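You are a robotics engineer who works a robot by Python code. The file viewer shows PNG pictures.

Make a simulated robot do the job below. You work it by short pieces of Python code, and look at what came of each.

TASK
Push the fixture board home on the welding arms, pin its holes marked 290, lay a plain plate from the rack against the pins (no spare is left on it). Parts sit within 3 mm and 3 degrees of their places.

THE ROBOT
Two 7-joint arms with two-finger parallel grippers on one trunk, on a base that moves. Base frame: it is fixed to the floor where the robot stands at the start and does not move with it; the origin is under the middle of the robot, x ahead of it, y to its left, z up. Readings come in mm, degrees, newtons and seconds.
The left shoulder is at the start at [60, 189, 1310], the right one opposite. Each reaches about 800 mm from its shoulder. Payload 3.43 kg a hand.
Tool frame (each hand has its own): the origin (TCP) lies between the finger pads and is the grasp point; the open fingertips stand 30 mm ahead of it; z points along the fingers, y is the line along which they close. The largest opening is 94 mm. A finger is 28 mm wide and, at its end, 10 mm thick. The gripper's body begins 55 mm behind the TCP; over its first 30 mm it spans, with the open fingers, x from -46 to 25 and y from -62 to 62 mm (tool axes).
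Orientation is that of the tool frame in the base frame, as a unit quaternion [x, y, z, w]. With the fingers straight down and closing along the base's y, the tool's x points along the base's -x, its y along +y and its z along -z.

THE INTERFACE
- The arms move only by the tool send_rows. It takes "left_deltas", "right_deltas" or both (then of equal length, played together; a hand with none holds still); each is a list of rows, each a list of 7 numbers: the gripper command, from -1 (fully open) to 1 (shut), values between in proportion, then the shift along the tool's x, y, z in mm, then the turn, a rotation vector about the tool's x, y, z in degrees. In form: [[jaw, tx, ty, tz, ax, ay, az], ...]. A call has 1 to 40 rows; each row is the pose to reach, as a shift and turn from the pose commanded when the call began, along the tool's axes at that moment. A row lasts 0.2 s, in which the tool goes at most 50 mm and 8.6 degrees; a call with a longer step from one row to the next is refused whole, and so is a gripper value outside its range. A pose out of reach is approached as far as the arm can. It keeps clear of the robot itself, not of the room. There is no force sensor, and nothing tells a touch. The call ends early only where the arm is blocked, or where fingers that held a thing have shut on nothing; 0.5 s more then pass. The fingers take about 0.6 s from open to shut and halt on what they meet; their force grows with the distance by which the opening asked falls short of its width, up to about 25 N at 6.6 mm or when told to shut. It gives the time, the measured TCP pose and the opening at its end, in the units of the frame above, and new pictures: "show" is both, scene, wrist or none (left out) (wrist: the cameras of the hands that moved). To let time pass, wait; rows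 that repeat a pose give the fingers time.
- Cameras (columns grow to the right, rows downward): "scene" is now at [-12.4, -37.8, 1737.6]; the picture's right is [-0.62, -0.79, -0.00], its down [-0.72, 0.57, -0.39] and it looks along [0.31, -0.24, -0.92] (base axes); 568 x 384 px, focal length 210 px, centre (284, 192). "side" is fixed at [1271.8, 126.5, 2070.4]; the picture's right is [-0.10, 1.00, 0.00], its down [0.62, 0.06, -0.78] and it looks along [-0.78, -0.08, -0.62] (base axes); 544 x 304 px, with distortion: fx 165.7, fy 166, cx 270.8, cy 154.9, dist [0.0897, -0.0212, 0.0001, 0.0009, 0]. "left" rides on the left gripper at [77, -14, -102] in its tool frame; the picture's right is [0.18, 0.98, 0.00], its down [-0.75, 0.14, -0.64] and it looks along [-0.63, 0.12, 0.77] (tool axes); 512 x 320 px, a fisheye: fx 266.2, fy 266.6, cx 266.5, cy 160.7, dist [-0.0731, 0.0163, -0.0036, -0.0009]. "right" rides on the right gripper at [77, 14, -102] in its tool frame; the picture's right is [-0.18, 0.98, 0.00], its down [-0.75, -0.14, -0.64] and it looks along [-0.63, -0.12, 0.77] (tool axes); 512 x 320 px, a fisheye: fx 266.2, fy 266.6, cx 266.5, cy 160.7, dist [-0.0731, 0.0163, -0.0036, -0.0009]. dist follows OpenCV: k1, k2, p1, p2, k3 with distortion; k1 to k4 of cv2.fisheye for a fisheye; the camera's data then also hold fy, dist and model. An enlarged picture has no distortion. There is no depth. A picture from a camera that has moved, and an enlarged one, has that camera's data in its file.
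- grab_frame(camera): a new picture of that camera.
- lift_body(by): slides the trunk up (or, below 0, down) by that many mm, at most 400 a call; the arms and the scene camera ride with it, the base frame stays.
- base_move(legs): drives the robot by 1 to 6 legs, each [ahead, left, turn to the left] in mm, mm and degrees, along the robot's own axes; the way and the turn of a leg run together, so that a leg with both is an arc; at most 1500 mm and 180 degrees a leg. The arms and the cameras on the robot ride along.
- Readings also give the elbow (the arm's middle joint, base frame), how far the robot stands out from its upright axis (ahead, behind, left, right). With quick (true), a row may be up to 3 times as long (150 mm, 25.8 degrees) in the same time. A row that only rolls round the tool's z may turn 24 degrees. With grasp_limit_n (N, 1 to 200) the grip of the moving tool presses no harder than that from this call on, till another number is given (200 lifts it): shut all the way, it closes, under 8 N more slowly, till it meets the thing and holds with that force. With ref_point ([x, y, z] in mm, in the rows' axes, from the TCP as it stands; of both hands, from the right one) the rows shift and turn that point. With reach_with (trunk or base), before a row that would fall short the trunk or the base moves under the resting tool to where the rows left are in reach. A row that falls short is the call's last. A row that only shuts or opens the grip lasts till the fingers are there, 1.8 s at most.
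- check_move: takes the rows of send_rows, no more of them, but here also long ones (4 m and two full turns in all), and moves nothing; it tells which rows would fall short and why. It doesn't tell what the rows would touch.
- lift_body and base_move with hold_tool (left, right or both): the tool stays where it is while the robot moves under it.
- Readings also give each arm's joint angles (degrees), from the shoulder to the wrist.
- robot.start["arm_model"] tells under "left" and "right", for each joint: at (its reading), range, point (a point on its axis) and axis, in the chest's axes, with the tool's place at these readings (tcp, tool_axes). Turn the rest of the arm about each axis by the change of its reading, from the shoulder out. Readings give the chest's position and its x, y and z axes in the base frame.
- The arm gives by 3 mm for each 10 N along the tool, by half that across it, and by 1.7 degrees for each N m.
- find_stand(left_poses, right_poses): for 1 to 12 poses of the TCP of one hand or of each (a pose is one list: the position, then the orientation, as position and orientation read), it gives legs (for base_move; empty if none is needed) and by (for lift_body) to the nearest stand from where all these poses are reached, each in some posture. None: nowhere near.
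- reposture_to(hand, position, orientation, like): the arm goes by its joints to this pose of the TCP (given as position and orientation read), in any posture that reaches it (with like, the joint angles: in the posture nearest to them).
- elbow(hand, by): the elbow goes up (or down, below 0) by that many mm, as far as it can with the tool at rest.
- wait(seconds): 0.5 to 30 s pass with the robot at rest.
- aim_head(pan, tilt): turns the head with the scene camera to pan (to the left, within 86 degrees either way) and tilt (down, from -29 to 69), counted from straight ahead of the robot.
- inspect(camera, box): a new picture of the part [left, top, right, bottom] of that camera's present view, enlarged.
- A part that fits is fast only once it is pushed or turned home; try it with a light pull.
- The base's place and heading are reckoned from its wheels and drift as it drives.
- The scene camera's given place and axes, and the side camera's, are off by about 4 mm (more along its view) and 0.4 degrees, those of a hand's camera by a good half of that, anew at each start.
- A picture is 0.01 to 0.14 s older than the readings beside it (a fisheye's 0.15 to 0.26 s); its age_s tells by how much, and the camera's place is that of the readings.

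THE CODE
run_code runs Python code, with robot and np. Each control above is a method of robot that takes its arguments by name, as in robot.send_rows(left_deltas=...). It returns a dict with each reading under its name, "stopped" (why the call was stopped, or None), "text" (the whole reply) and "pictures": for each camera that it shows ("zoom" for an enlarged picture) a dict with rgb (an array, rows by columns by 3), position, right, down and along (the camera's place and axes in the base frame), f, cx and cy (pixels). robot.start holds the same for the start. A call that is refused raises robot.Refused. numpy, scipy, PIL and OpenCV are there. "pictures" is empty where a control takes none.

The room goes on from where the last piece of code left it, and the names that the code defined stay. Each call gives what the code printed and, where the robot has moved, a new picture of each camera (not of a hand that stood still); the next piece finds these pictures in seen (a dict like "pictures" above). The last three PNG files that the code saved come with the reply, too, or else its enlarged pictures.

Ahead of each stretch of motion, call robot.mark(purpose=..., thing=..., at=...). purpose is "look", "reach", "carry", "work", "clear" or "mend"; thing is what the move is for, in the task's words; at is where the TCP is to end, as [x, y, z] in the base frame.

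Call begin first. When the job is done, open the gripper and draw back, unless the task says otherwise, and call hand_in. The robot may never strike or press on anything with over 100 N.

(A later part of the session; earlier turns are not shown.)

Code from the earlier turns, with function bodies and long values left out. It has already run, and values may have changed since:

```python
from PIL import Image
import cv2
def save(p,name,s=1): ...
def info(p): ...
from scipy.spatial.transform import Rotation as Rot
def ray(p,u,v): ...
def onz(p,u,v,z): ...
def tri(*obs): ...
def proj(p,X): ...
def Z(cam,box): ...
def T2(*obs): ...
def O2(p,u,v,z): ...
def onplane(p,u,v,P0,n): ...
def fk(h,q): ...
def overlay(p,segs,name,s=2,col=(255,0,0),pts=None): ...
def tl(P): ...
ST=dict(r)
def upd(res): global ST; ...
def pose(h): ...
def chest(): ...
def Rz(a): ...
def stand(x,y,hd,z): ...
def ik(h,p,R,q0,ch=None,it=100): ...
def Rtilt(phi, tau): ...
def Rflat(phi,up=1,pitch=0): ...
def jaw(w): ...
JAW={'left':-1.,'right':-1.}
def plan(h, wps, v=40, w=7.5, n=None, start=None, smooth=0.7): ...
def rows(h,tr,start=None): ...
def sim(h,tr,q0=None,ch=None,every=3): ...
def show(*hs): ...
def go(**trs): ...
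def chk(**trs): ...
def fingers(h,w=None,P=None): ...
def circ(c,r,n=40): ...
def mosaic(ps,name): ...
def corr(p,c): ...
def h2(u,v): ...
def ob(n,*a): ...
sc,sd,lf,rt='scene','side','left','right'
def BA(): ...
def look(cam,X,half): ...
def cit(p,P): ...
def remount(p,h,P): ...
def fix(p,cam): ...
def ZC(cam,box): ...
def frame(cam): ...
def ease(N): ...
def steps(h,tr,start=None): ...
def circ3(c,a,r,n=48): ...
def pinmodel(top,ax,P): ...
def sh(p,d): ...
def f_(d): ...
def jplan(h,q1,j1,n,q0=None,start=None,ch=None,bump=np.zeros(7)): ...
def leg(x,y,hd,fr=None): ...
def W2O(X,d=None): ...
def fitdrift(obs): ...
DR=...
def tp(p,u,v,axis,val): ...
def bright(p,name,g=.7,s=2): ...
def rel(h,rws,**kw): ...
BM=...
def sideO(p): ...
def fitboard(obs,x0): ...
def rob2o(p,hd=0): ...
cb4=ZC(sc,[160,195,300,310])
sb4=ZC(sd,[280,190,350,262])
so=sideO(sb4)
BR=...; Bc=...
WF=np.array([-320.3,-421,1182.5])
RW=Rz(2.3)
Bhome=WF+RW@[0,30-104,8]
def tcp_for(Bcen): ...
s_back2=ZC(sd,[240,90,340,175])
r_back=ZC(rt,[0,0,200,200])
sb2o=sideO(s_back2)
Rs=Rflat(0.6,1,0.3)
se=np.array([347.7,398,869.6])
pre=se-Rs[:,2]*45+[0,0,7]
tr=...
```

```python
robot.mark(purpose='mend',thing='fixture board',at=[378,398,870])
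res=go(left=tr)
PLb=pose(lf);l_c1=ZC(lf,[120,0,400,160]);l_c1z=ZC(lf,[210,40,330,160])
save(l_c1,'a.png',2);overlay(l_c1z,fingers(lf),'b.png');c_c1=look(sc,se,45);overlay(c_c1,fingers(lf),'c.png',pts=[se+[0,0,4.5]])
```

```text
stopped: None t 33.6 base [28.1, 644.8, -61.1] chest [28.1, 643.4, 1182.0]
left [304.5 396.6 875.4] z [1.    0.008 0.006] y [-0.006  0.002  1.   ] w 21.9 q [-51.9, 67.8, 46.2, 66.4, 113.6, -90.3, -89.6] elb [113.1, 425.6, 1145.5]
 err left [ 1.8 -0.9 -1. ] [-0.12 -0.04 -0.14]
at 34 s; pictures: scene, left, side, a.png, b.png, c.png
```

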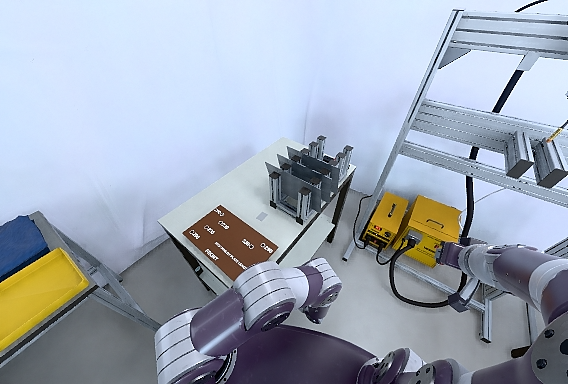

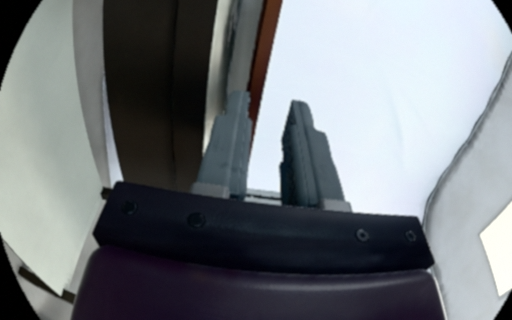

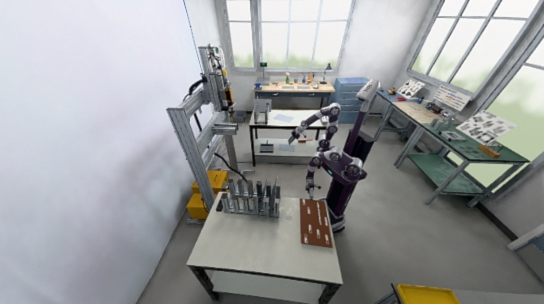

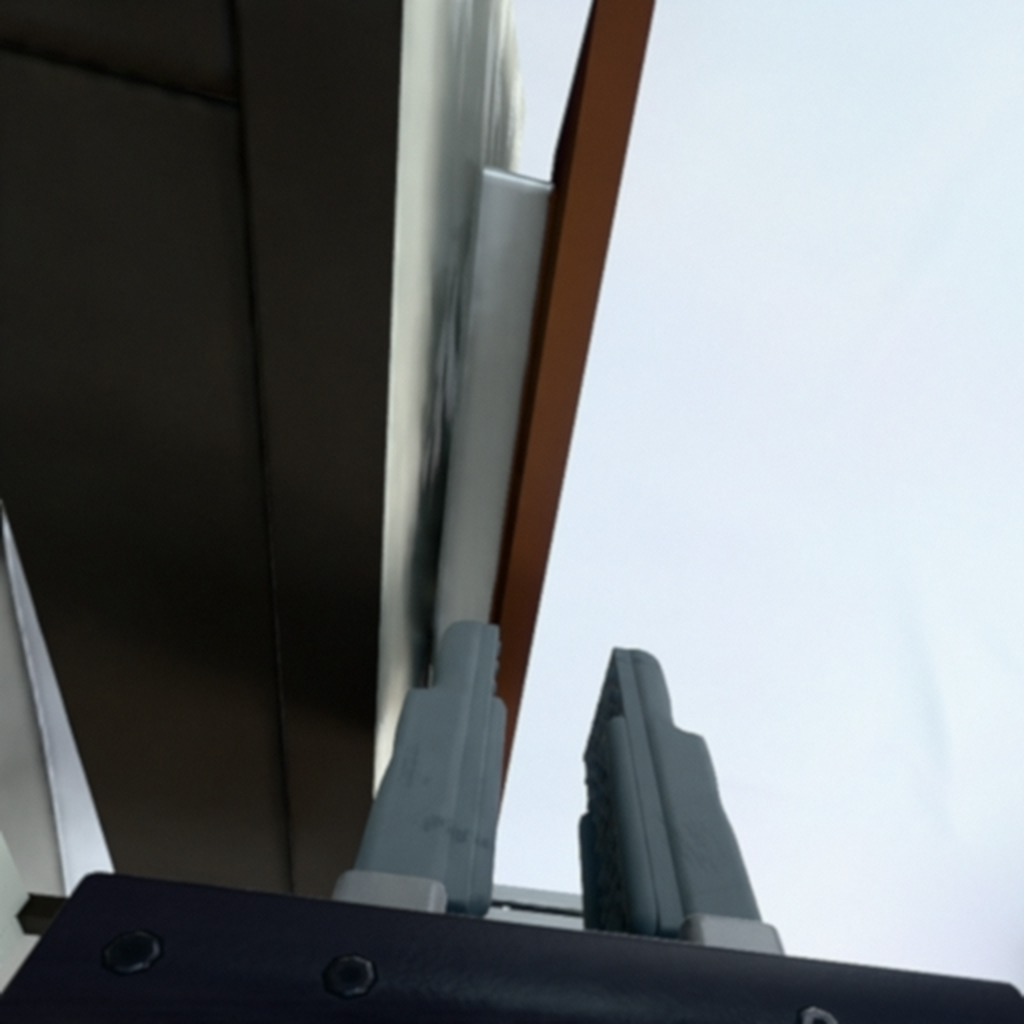

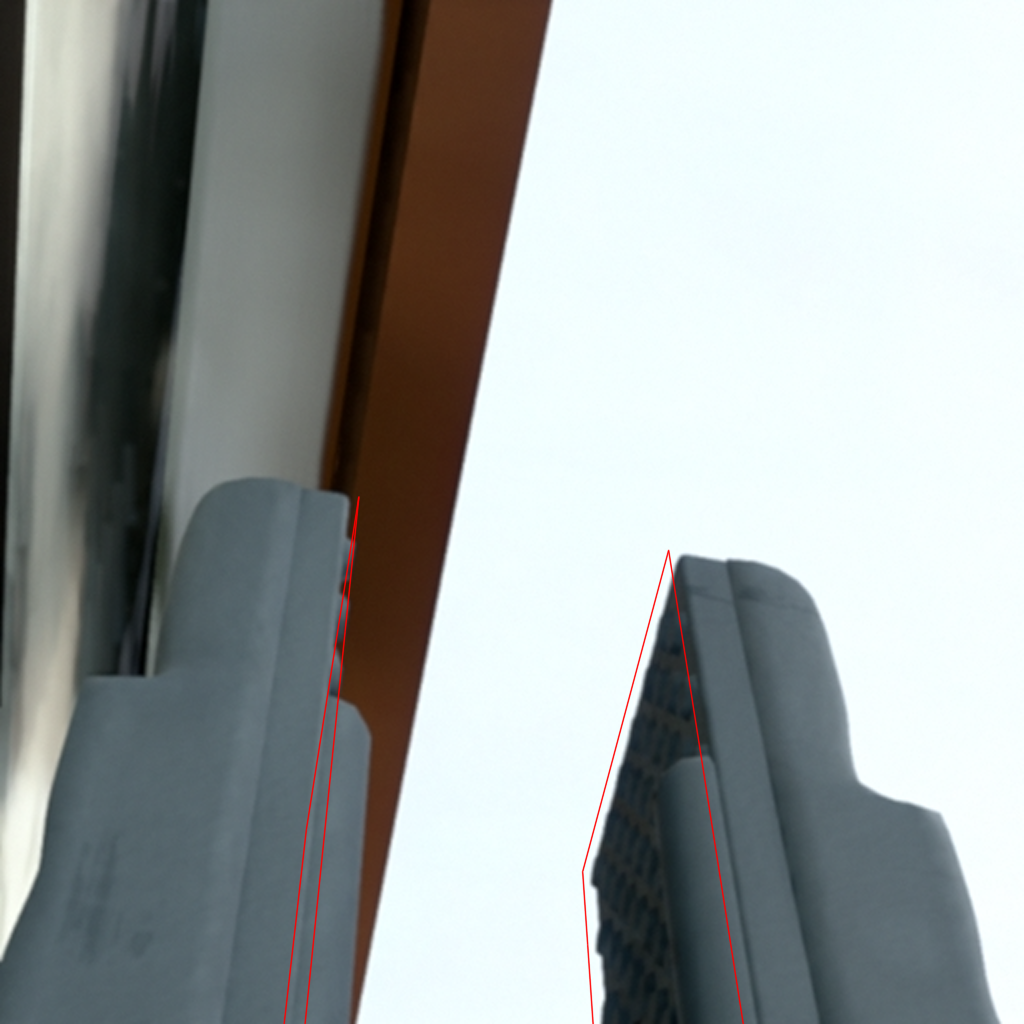

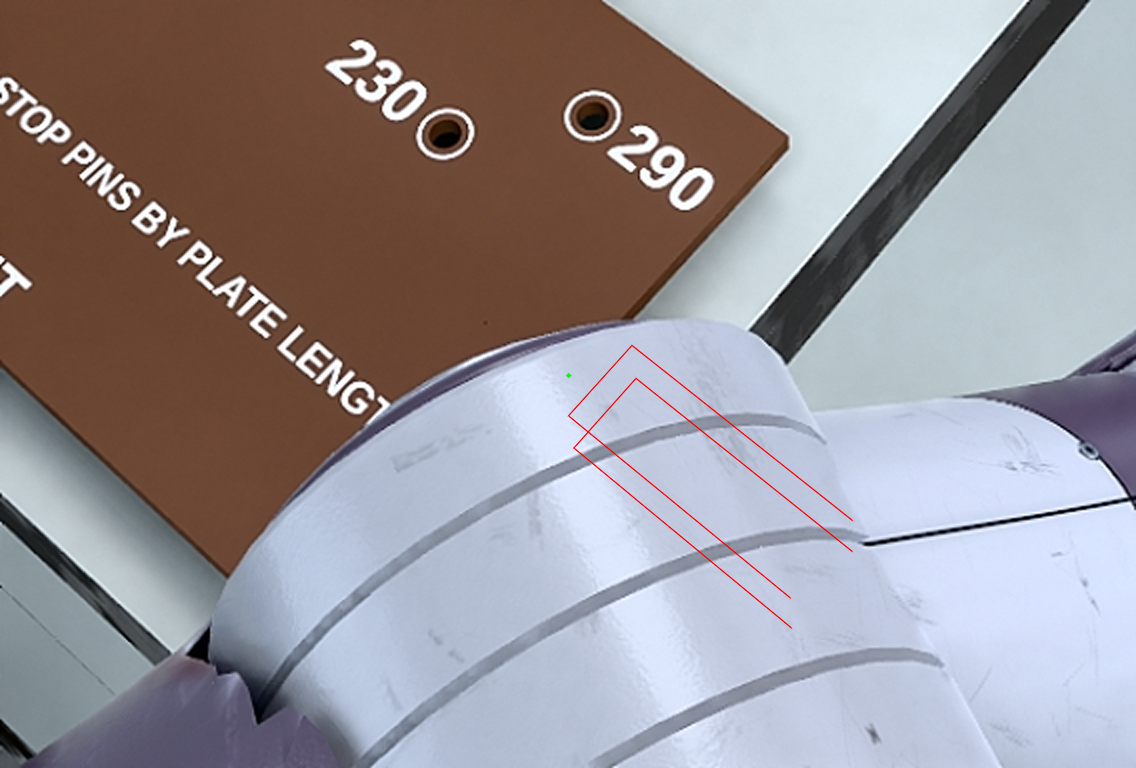

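```python
ze=(PLb[1].T@(se-PLb[0]));print(ze)
for n,uv in[('bot',(429,0)),('bot',(356,480)),('top',(552,0)),('top',(460,480))]: print(n,tp(l_c1z,*uv,2,ze[2]))
print('runner',[tp(l_c1,*uv,2,ze[2]+106) for uv in[(484,167),(554,184),(438,620)]])
for y in(-33,-32,-31): print('table edge',y,[tp(l_c1,*uv,1,y) for uv in[(403,0),(388,400),(374,790)]])
```

```text
[ 1.06635947 -6.05665653 43.17429547]
bot [ 42.6 -11.1  43.2]
bot [  9.  -11.   43.2]
top [44.1 -3.3 43.2]
top [10.5 -3.3 43.2]
runner [array([ 84.3, -31.5, 149.2]), array([ 84.4, -12.8, 149.2]), array([-44.1, -32.3, 149.2])]
table edge -33 [array([ 91.7, -33. ,  18. ]), array([ 52. , -33. ,  18.1]), array([-23.2, -33. ,  19.1])]
table edge -32 [array([ 90.9, -32. ,  11.8]), array([ 53.2, -32. ,  11.8]), array([-18. , -32. ,  12.8])]
table edge -31 [array([ 90. , -31. ,   5.5]), array([ 54.5, -31. ,   5.6]), array([-12.8, -31. ,   6.4])]
at 34 s; pictures: none, as the robot has not moved
```

```python
j=jaw(22);j2=jaw(18)
res=rel(lf,[[j,.5,-3.7,8,0,0,0],[j,1,-4,35,0,0,0],[j,1.5,-4.3,60,0,0,0],[j,1.5,-4.5,70,0,0,0],[1,1.5,-7.3,70,0,0,0],
 [1,1.5,-7.3,65,0,0,0],[1,1.5,-7.3,55,0,0,0],[1,1.5,-7.3,50,0,0,0],[1,1.5,-7.3,49.5,0,0,0],[j2,1.5,-7.3,49.5,0,0,0],[j2,1.5,-5.5,54,0,0,0],[j2,1.5,-5.5,65,0,0,0],[j2,1.5,-6,70,0,0,0],[j2,1.5,-7.3,70,0,0,0],[1,1.5,-7.3,70,0,0,0]])
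l_c2=ZC(lf,[120,0,400,200]);save(l_c2,'a.png',2);sb5=ZC(sd,[280,180,350,255]);save(sb5,'b.png',2)
```

```text
stopped: None t 37.3 base [28.1, 644.8, -61.1] chest [28.6, 643.6, 1182.1]
left [373.5 399.  870.3] z [1.    0.012 0.002] y [-0.002  0.002  1.   ] w 12.6 q [-39.4, 67.6, 48.1, 68.6, 101.4, -89.2, -85.7] elb [172.1, 412.5, 1141.2]
at 37 s; pictures: scene, left, side, a.png, b.png
```

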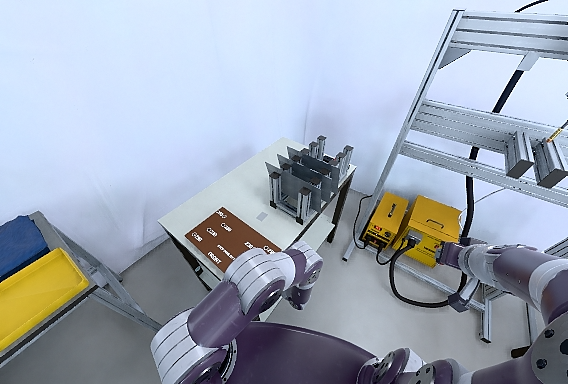

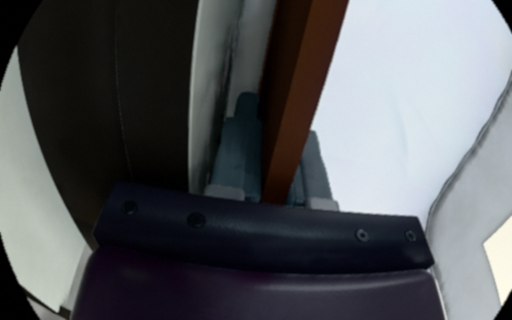

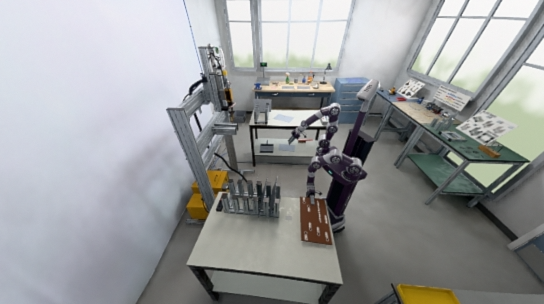

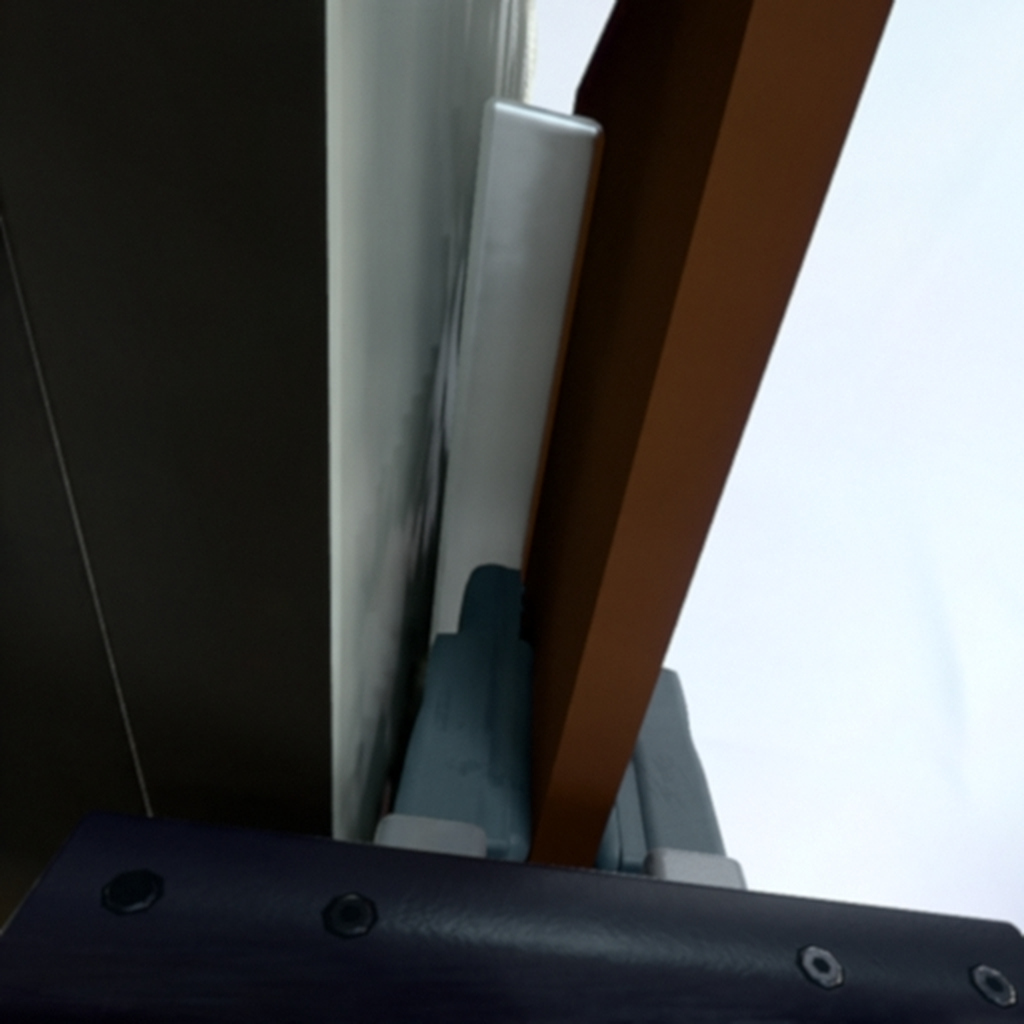

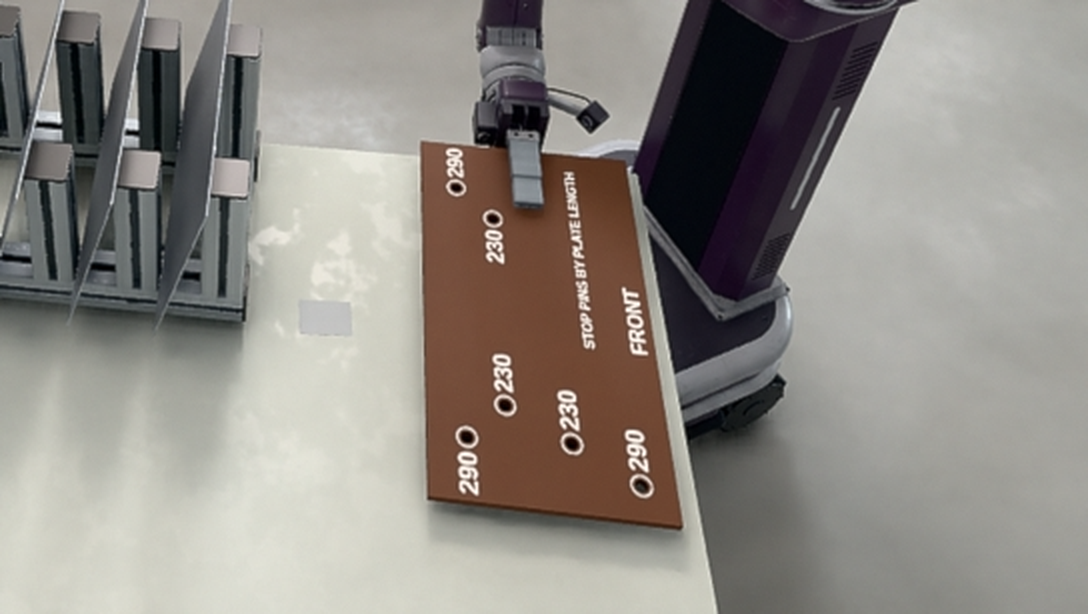

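```python
robot.mark(purpose='carry',thing='fixture board',at=[-455,-501,1187])
res=rel(lf,[[1,0,3,0,-.5,0,0],[1,0,9,0,-1.5,0,0],[1,0,18,0,-2.5,0,0],[1,0,27,0,-3.3,0,0],[1,0,33,0,-3.8,0,0],[1,0,36,0,-4,0,0]])
l_c3=ZC(lf,[120,0,400,200]);save(l_c3,'a.png',2);sb6=ZC(sd,[280,180,350,255]);save(sb6,'b.png',2);cb6=ZC(sc,[160,185,300,300]);save(cb6,'c.png',2)
```

```text
stopped: None t 39.7 base [28.1, 644.8, -61.1] chest [28.6, 642.5, 1181.2]
left [373.  400.8 906.1] z [0.997 0.011 0.071] y [-0.071  0.001  0.997] w 15.8 q [-39.8, 62.4, 49.1, 73.2, 101.8, -93.1, -85.3] elb [167.6, 412.2, 1163.5]
at 40 s; pictures: scene, left, side, a.png, b.png, c.png
```

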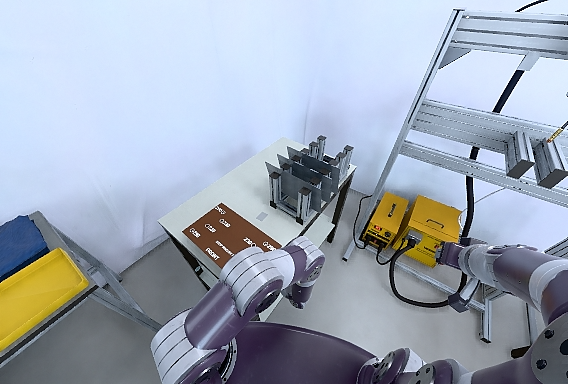

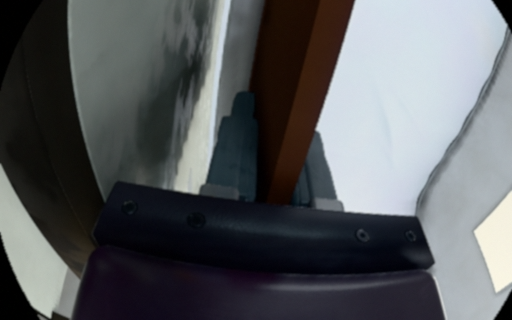

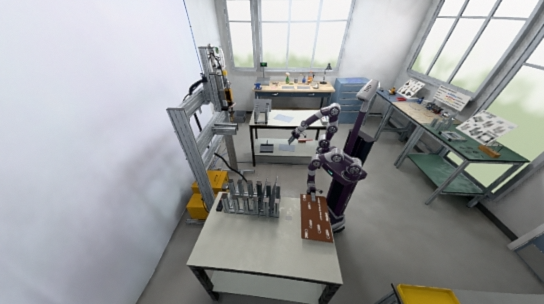

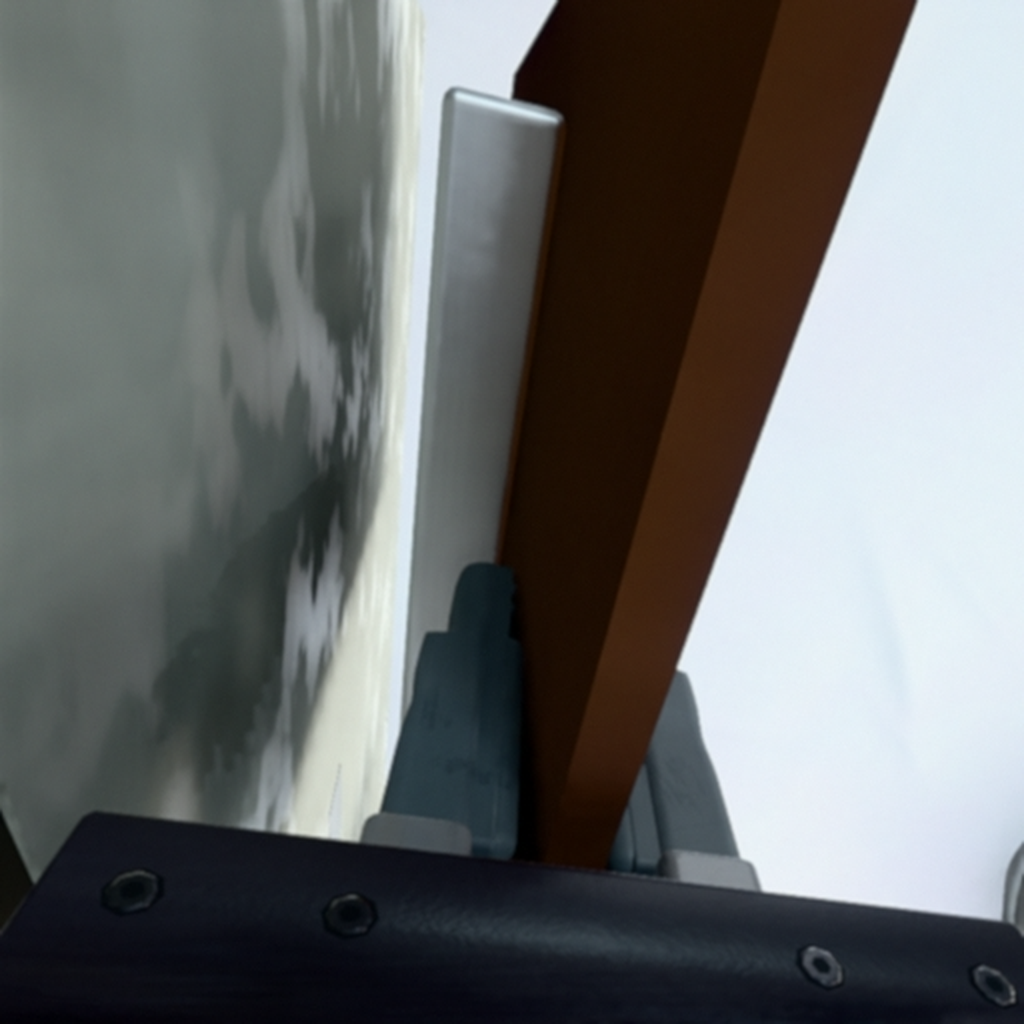

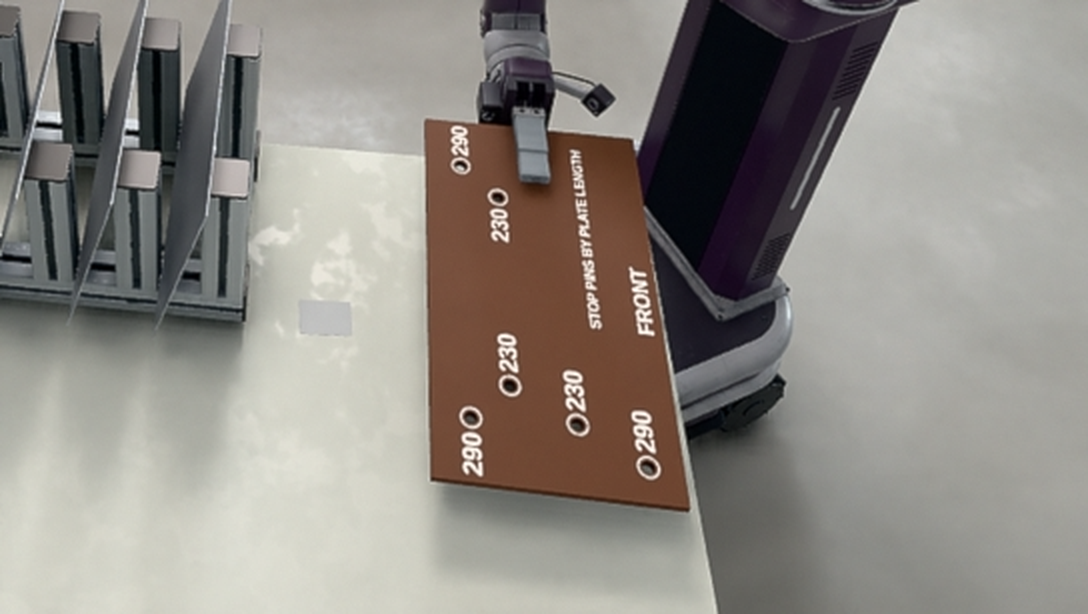

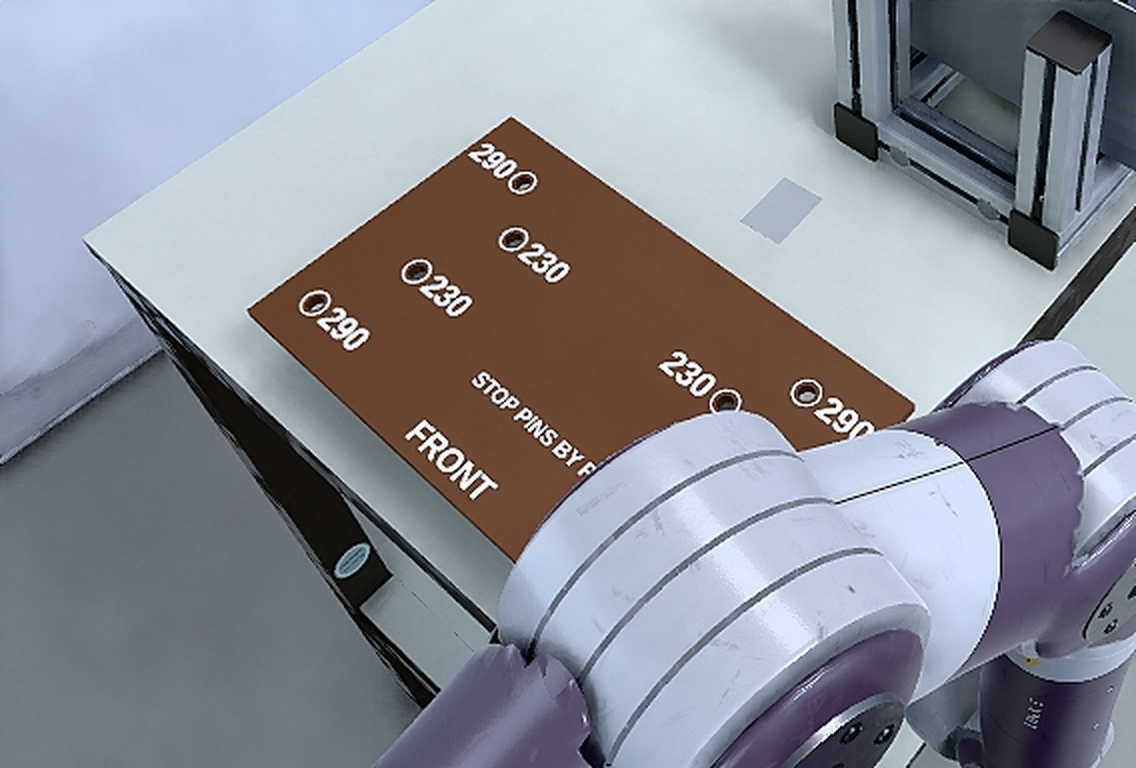

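```python
so=sideO(sb6)
Bc,BR=fitboard([(cb6,'290a',807,393),(cb6,'290b',523,181),(cb6,'290c',315,303),(cb6,'230b',513,240),(cb6,'230c',417,272),
 (so,'290a',460,165),(so,'290b',470,418),(so,'290c',648,468),(so,'230a',498,197),(so,'230b',510,385),(so,'230c',577,425)],[520,400,904,0,0,0])
p_,R_=pose(lf);BinT=(R_.T@(Bc-p_),R_.T@BR);print(BinT[0].round(1),BinT[1].round(3))
upd(robot.lift_body(by=85));show()
l_c4=ZC(lf,[120,0,400,200])
def diffim(a,b,name):
    g=lambda p:cv2.equalizeHist(cv2.cvtColor(p['rgb'],cv2.COLOR_RGB2GRAY))
    Image.fromarray(cv2.resize(np.dstack([g(a),g(b),g(b)]),None,fx=2,fy=2)).save(name)
save(l_c4,'a.png',2)
```

```text
rms px 0.27
centre [513.8 399.7 905.7] yaw,pitchY,rollX [ 0.   0.6 -0.5]
[ -2.6 -10.4 140.4] [[-0.011  1.     0.007]
 [-0.081 -0.008  0.997]
 [ 0.997  0.01   0.082]]
stopped: None t 41.3 base [28.1, 644.8, -61.1] chest [30.9, 641.5, 1267.1]
left [372.9 399.2 989.4] z [0.997 0.01  0.074] y [-0.074 -0.002  0.997] w 16.4 q [-39.7, 62.7, 49.5, 72.3, 101.9, -93.4, -85.6] elb [169.8, 410.5, 1248.1]
right [-107.9  180.8 1253.7] z [ 0.138 -0.564 -0.814] y [0.971 0.238 0.001] w 18.4 q [36.7, -13.6, 8.2, 138.8, 44.2, 17.9, -60.7] elb [-108.9, 518.0, 1583.3]
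at 41 s; pictures: scene, right, left, side, a.png
```

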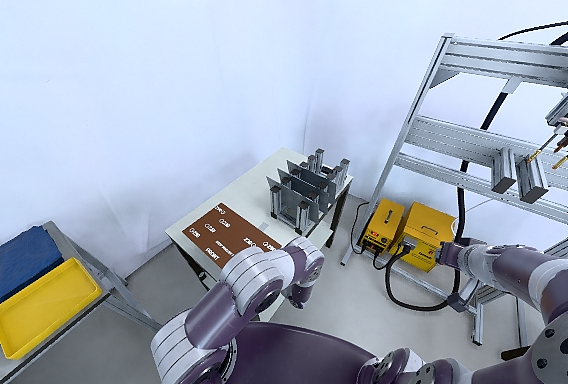

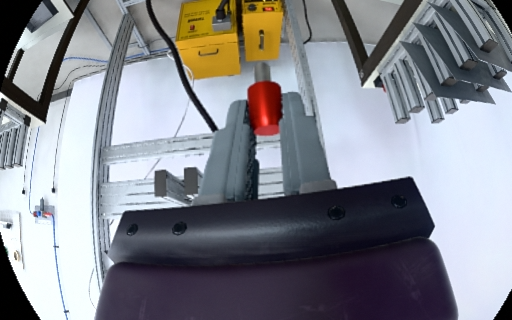

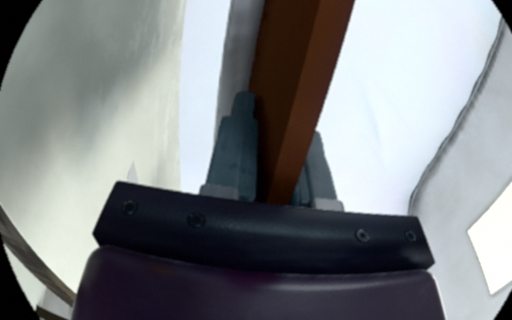

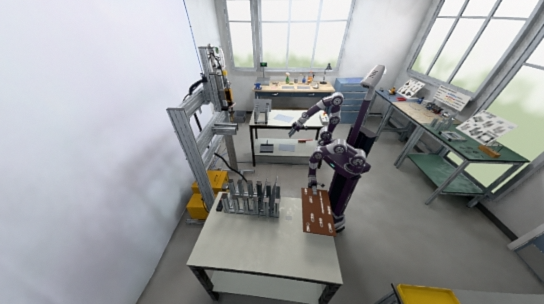

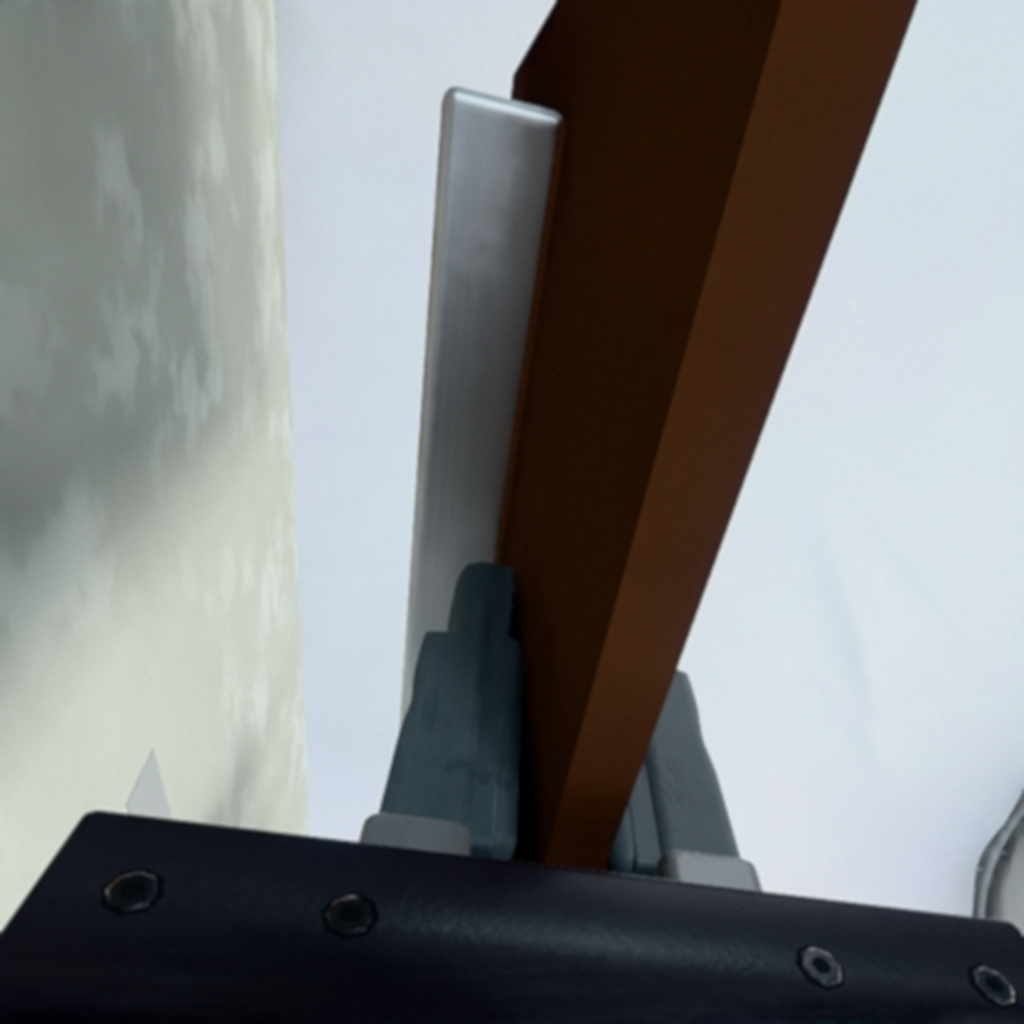

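```python
def tool_for(c,R,inT):
    Rt=R@inT[1].T;return np.array(c,float)-Rt@inT[0],Rt
c,hd=rob2o([345,333,1228],92.3)
pT,RT=tool_for(c,Rz(hd),BinT);print(pT)
def slow(h,wps,n,**kw):
    tr=plan(h,wps,n=400,**kw);u=np.linspace(0,1,n+1)[1:];a=min(.3,3.5/n)
    v=lambda t:np.clip(np.minimum(t,1-t)/a,0,1);tt=np.linspace(0,1,2001);S=np.cumsum(v(tt));S/=S[-1]
    return [tr[min(399,max(0,int(round(np.interp(x,tt,S)*400))-1))] for x in u]
tr=slow(lf,[(pT,RT,1.)],15);print(steps(lf,tr));sim(lf,tr);chk(left=tr)
res=go(left=tr)
l_c5=ZC(lf,[120,0,400,200]);save(l_c5,'a.png',2)
tgt=W2O([-660,40,0]);lg=leg(tgt[0],tgt[1],-90+DR[2]);print(lg,ST['stands out'])
def arc(lg,pts):
    x,y,h=ST['robot x, y, heading'];out=[]
    for i in range(100):
        d=Rz(h+lg[2]/200)[:2,:2]@np.array(lg[:2])/100;x+=d[0];y+=d[1];h+=lg[2]/100
        if i%10==9: print(np.round([x,y,h]),[(Rz(h)[:2,:2]@p+[x,y]).round().tolist() for p in np.array(pts,float)])
arc(lg,[(456,152),(441,522),(380,-380),(225,-215),(-225,-215),(225,215)])
```

```text
[ 365.34014678  431.65330235 1226.88539012]
(15, np.float64(21.1), np.float64(2.7))
0 [373. 400. 992.] [-40.  63.  49.  72. 103. -93. -86.] err 0.0 elb [ 172.  411. 1249.] wr [168. 396. 977.]
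3 [ 371.  406. 1036.] [-40.  54.  49.  78. 108. -94. -89.] err 0.0 elb [ 174.  411. 1291.] wr [ 168.  382. 1020.]
6 [ 369.  414. 1098.] [-38.  43.  47.  85. 114. -96. -95.] err 0.0 elb [ 182.  418. 1349.] wr [ 172.  362. 1082.]
9 [ 367.  423. 1160.] [ -37.   33.   44.   90.  119. -101. -101.] err 0.0 elb [ 192.  434. 1401.] wr [ 179.  343. 1144.]
12 [ 366.  430. 1215.] [ -35.   26.   40.   93.  123. -106. -107.] err 0.0 elb [ 202.  452. 1441.] wr [ 189.  327. 1199.]
14 [ 365.  432. 1227.] [ -34.   25.   39.   94.  124. -108. -109.] err 0.0 elb [ 204.  457. 1448.] wr [ 192.  324. 1210.]
every row is in reach
stopped: None t 44.8 base [28.1, 644.8, -61.1] chest [30.1, 642.8, 1266.2]
left [ 366.1  432.  1228.3] z [0.848 0.524 0.079] y [-0.071 -0.035  0.997] w 16.4 q [-34.0, 24.8, 38.5, 94.8, 123.4, -107.2, -107.7] elb [201.6, 461.9, 1451.7]
 err left [0.8 0.3 1.4] [-0.82 -0.32 -0.13]
[421.6858472143889, -823.4162473104113, -27.72454552271534] [405.0, 264.0, 279.0, 384.0]
[-25. 569. -64.] [[312.0, 227.0], [637.0, 403.0], [-199.0, 61.0], [-119.0, 273.0], [-318.0, 677.0], [267.0, 462.0]]
[-83. 497. -67.] [[238.0, 138.0], [571.0, 299.0], [-281.0, -3.0], [-191.0, 205.0], [-369.0, 618.0], [204.0, 375.0]]
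[-143.  427.  -69.] [[159.0, 53.0], [501.0, 197.0], [-365.0, -63.0], [-265.0, 140.0], [-424.0, 562.0], [137.0, 292.0]]
[-207.  360.  -72.] [[77.0, -28.0], [425.0, 100.0], [-453.0, -118.0], [-343.0, 80.0], [-481.0, 508.0], [66.0, 211.0]]
[-274.  296.  -75.] [[-9.0, -105.0], [344.0, 6.0], [-542.0, -169.0], [-423.0, 23.0], [-540.0, 458.0], [-8.0, 135.0]]
[-344.  236.  -78.] [[-99.0, -178.0], [260.0, -84.0], [-635.0, -216.0], [-506.0, -30.0], [-602.0, 410.0], [-86.0, 62.0]]
[-417.  179.  -81.] [[-192.0, -246.0], [171.0, -170.0], [-729.0, -259.0], [-592.0, -79.0], [-666.0, 365.0], [-168.0, -8.0]]
[-493.  125.  -83.] [[-288.0, -310.0], [77.0, -251.0], [-826.0, -296.0], [-680.0, -123.0], [-732.0, 324.0], [-253.0, -73.0]]
[-571.   76.  -86.] [[-388.0, -369.0], [-20.0, -328.0], [-924.0, -330.0], [-770.0, -164.0], [-801.0, 285.0], [-341.0, -134.0]]
[-651.   30.  -89.] [[-490.0, -423.0], [-120.0, -400.0], [-1023.0, -358.0], [-861.0, -199.0], [-871.0, 250.0], [-431.0, -191.0]]
at 45 s; pictures: scene, left, side, a.png
```

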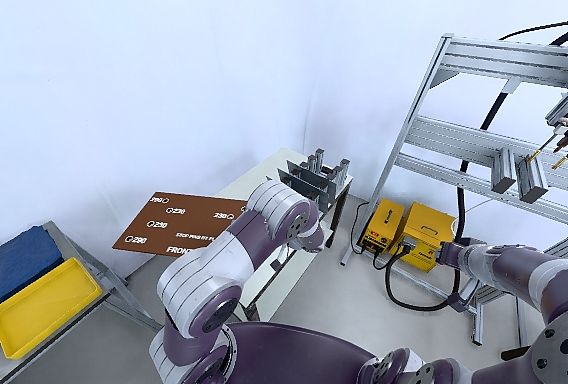

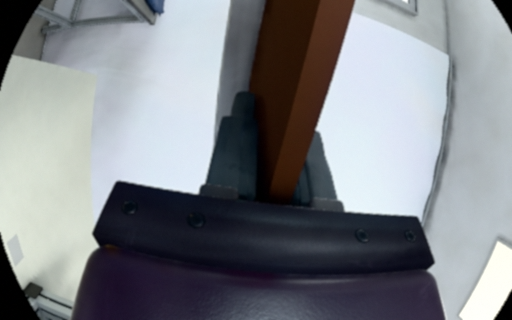

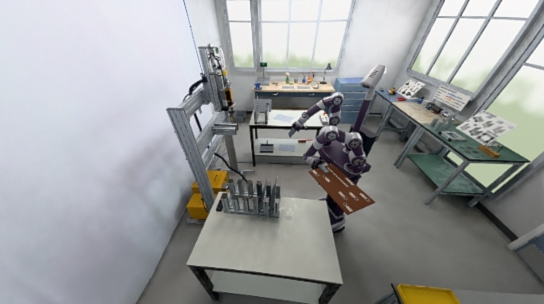

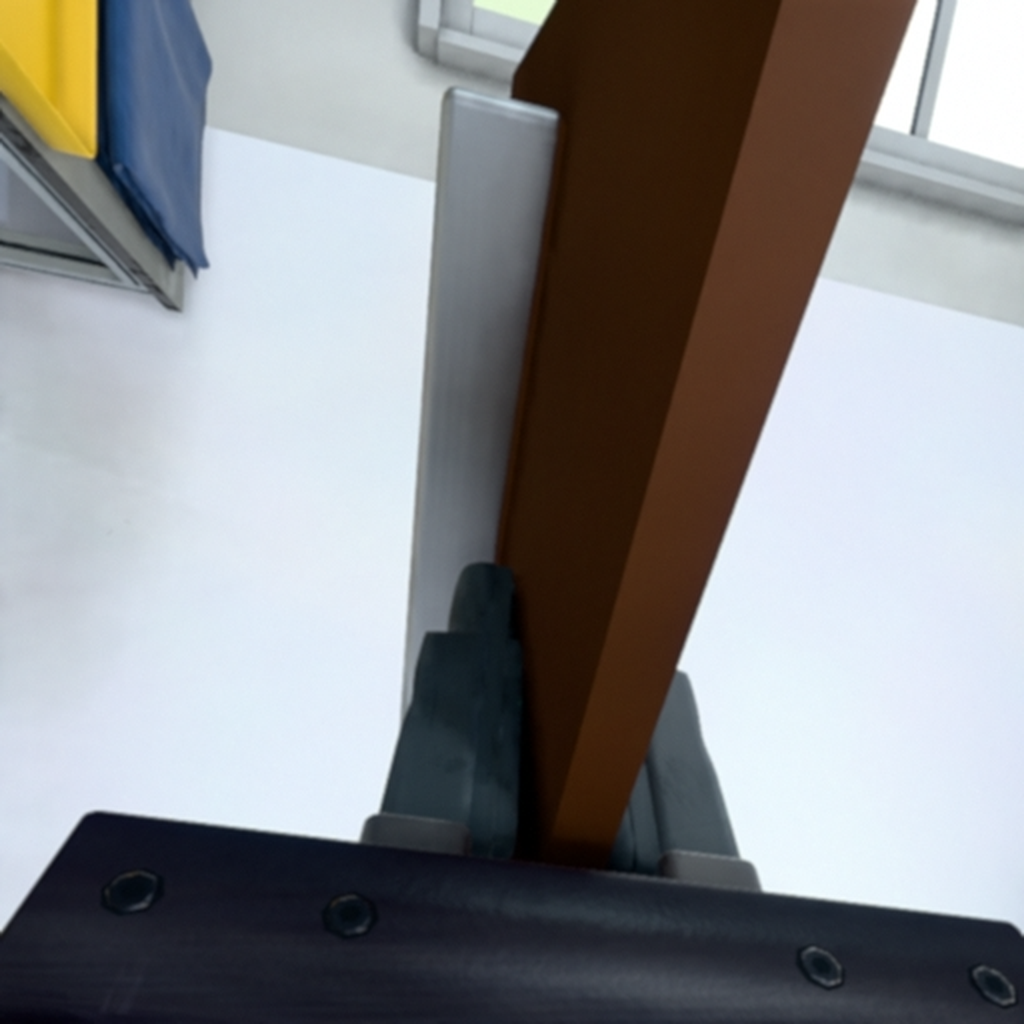

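```python
tgt=W2O([-660,45,0]);lg=leg(tgt[0],tgt[1],-90+DR[2])
upd(robot.base_move(legs=[lg]));show()
l_c6=ZC(lf,[120,0,400,200]);save(l_c6,'a.png',2)
sw1=look(sd,[-320,-420,1210],42);save(sw1,'b.png',2)
cw1=look(sc,W2O([-320,-450,1210]),110);save(cw1,'c.png',2)
```

```text
stopped: None t 50.0 base [-661.4, 35.8, -90.6] chest [-657.8, 36.3, 1266.1]
left [-468.2 -311.4 1228.6] z [0.996 0.042 0.084] y [-0.084 -0.01   0.996] w 16.4 q [-34.1, 25.0, 38.4, 94.8, 123.4, -107.4, -108.3] elb [-596.2, -207.9, 1448.0]
right [-1000.3  -298.4  1253.9] z [-0.153 -0.557 -0.816] y [ 0.964 -0.266  0.001] w 18.4 q [36.7, -13.5, 8.1, 138.8, 44.0, 18.0, -60.6] elb [-834.7, -6.7, 1585.4]
at 50 s; pictures: scene, right, left, side, a.png, b.png, c.png
```

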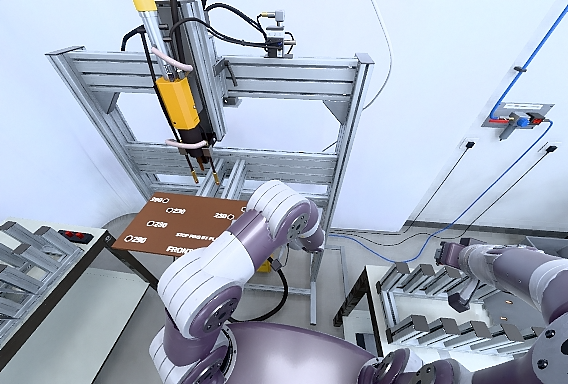

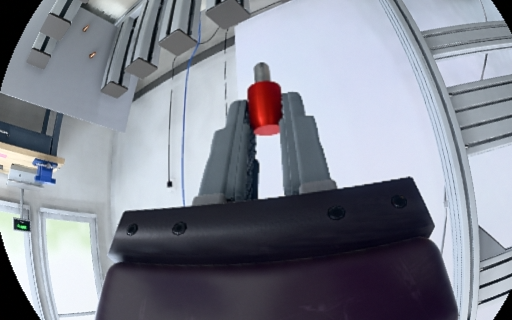

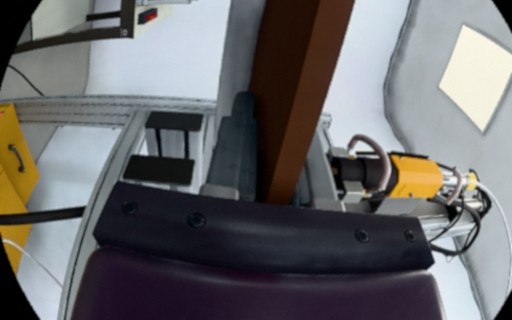

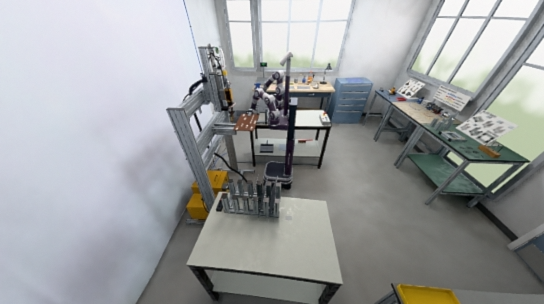

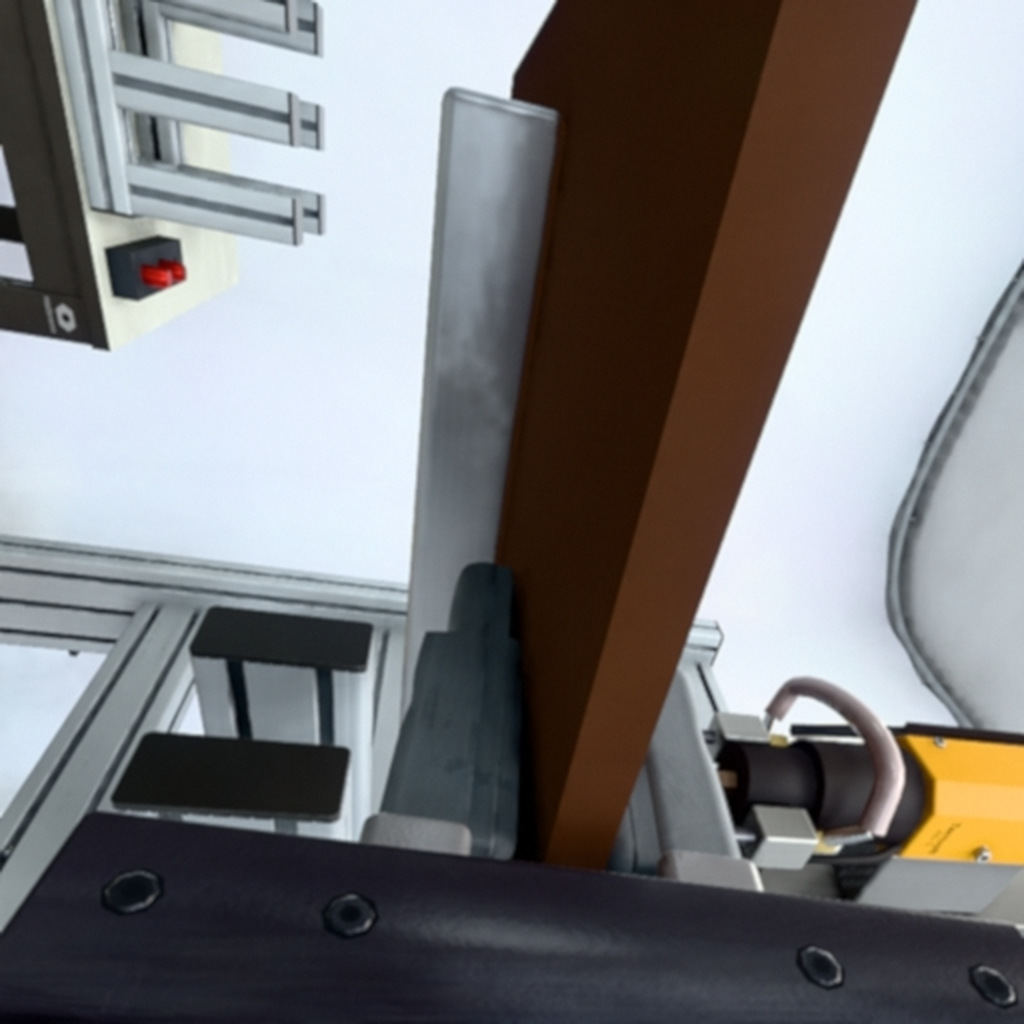

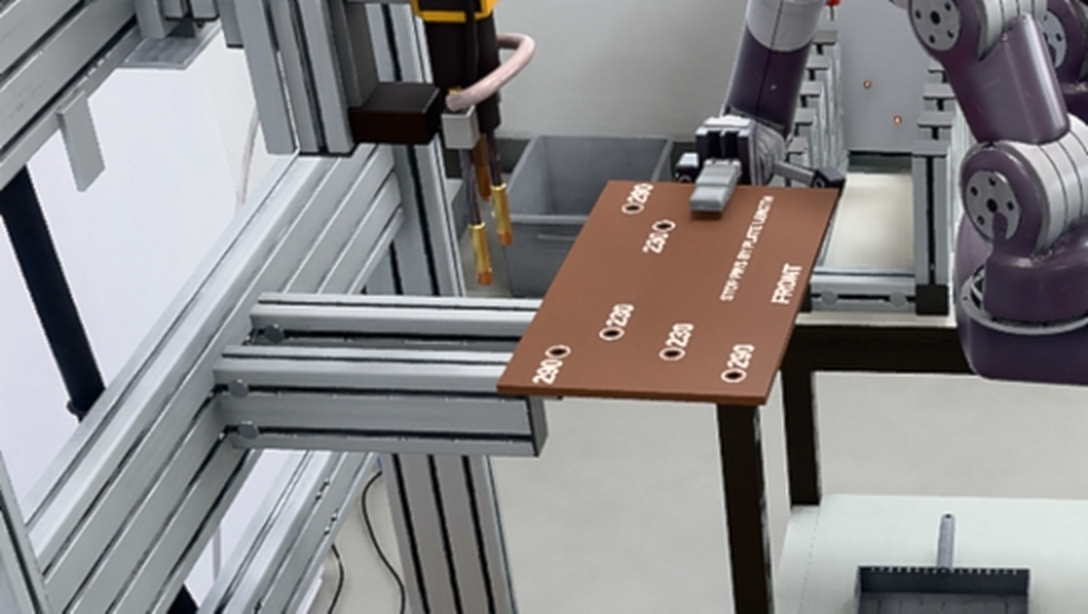

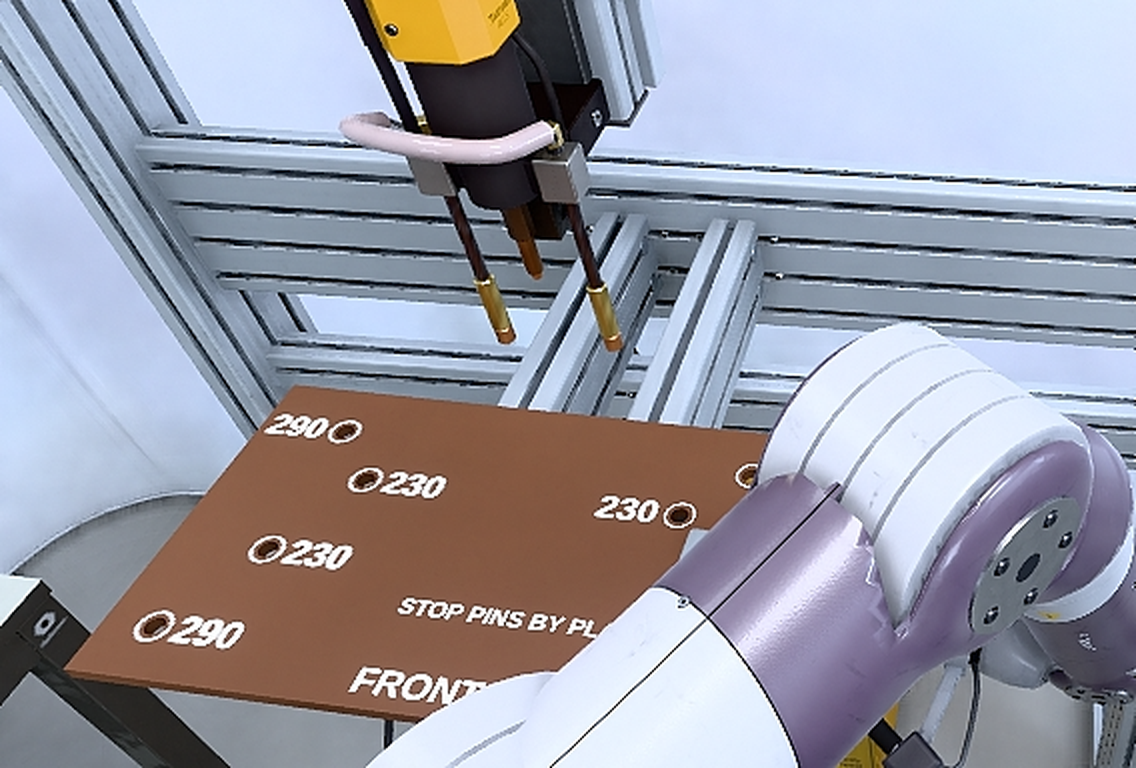

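```python
cw2=ZC(sc,[180,150,260,205]);cw3=ZC(sc,[35,35,105,80]);l_c7=ZC(lf,[115,90,245,200])
save(cw2,'a.png',2);save(cw3,'b.png',2);save(l_c7,'c.png',2)
```

```text
at 50 s; pictures: a.png, b.png, c.png
```

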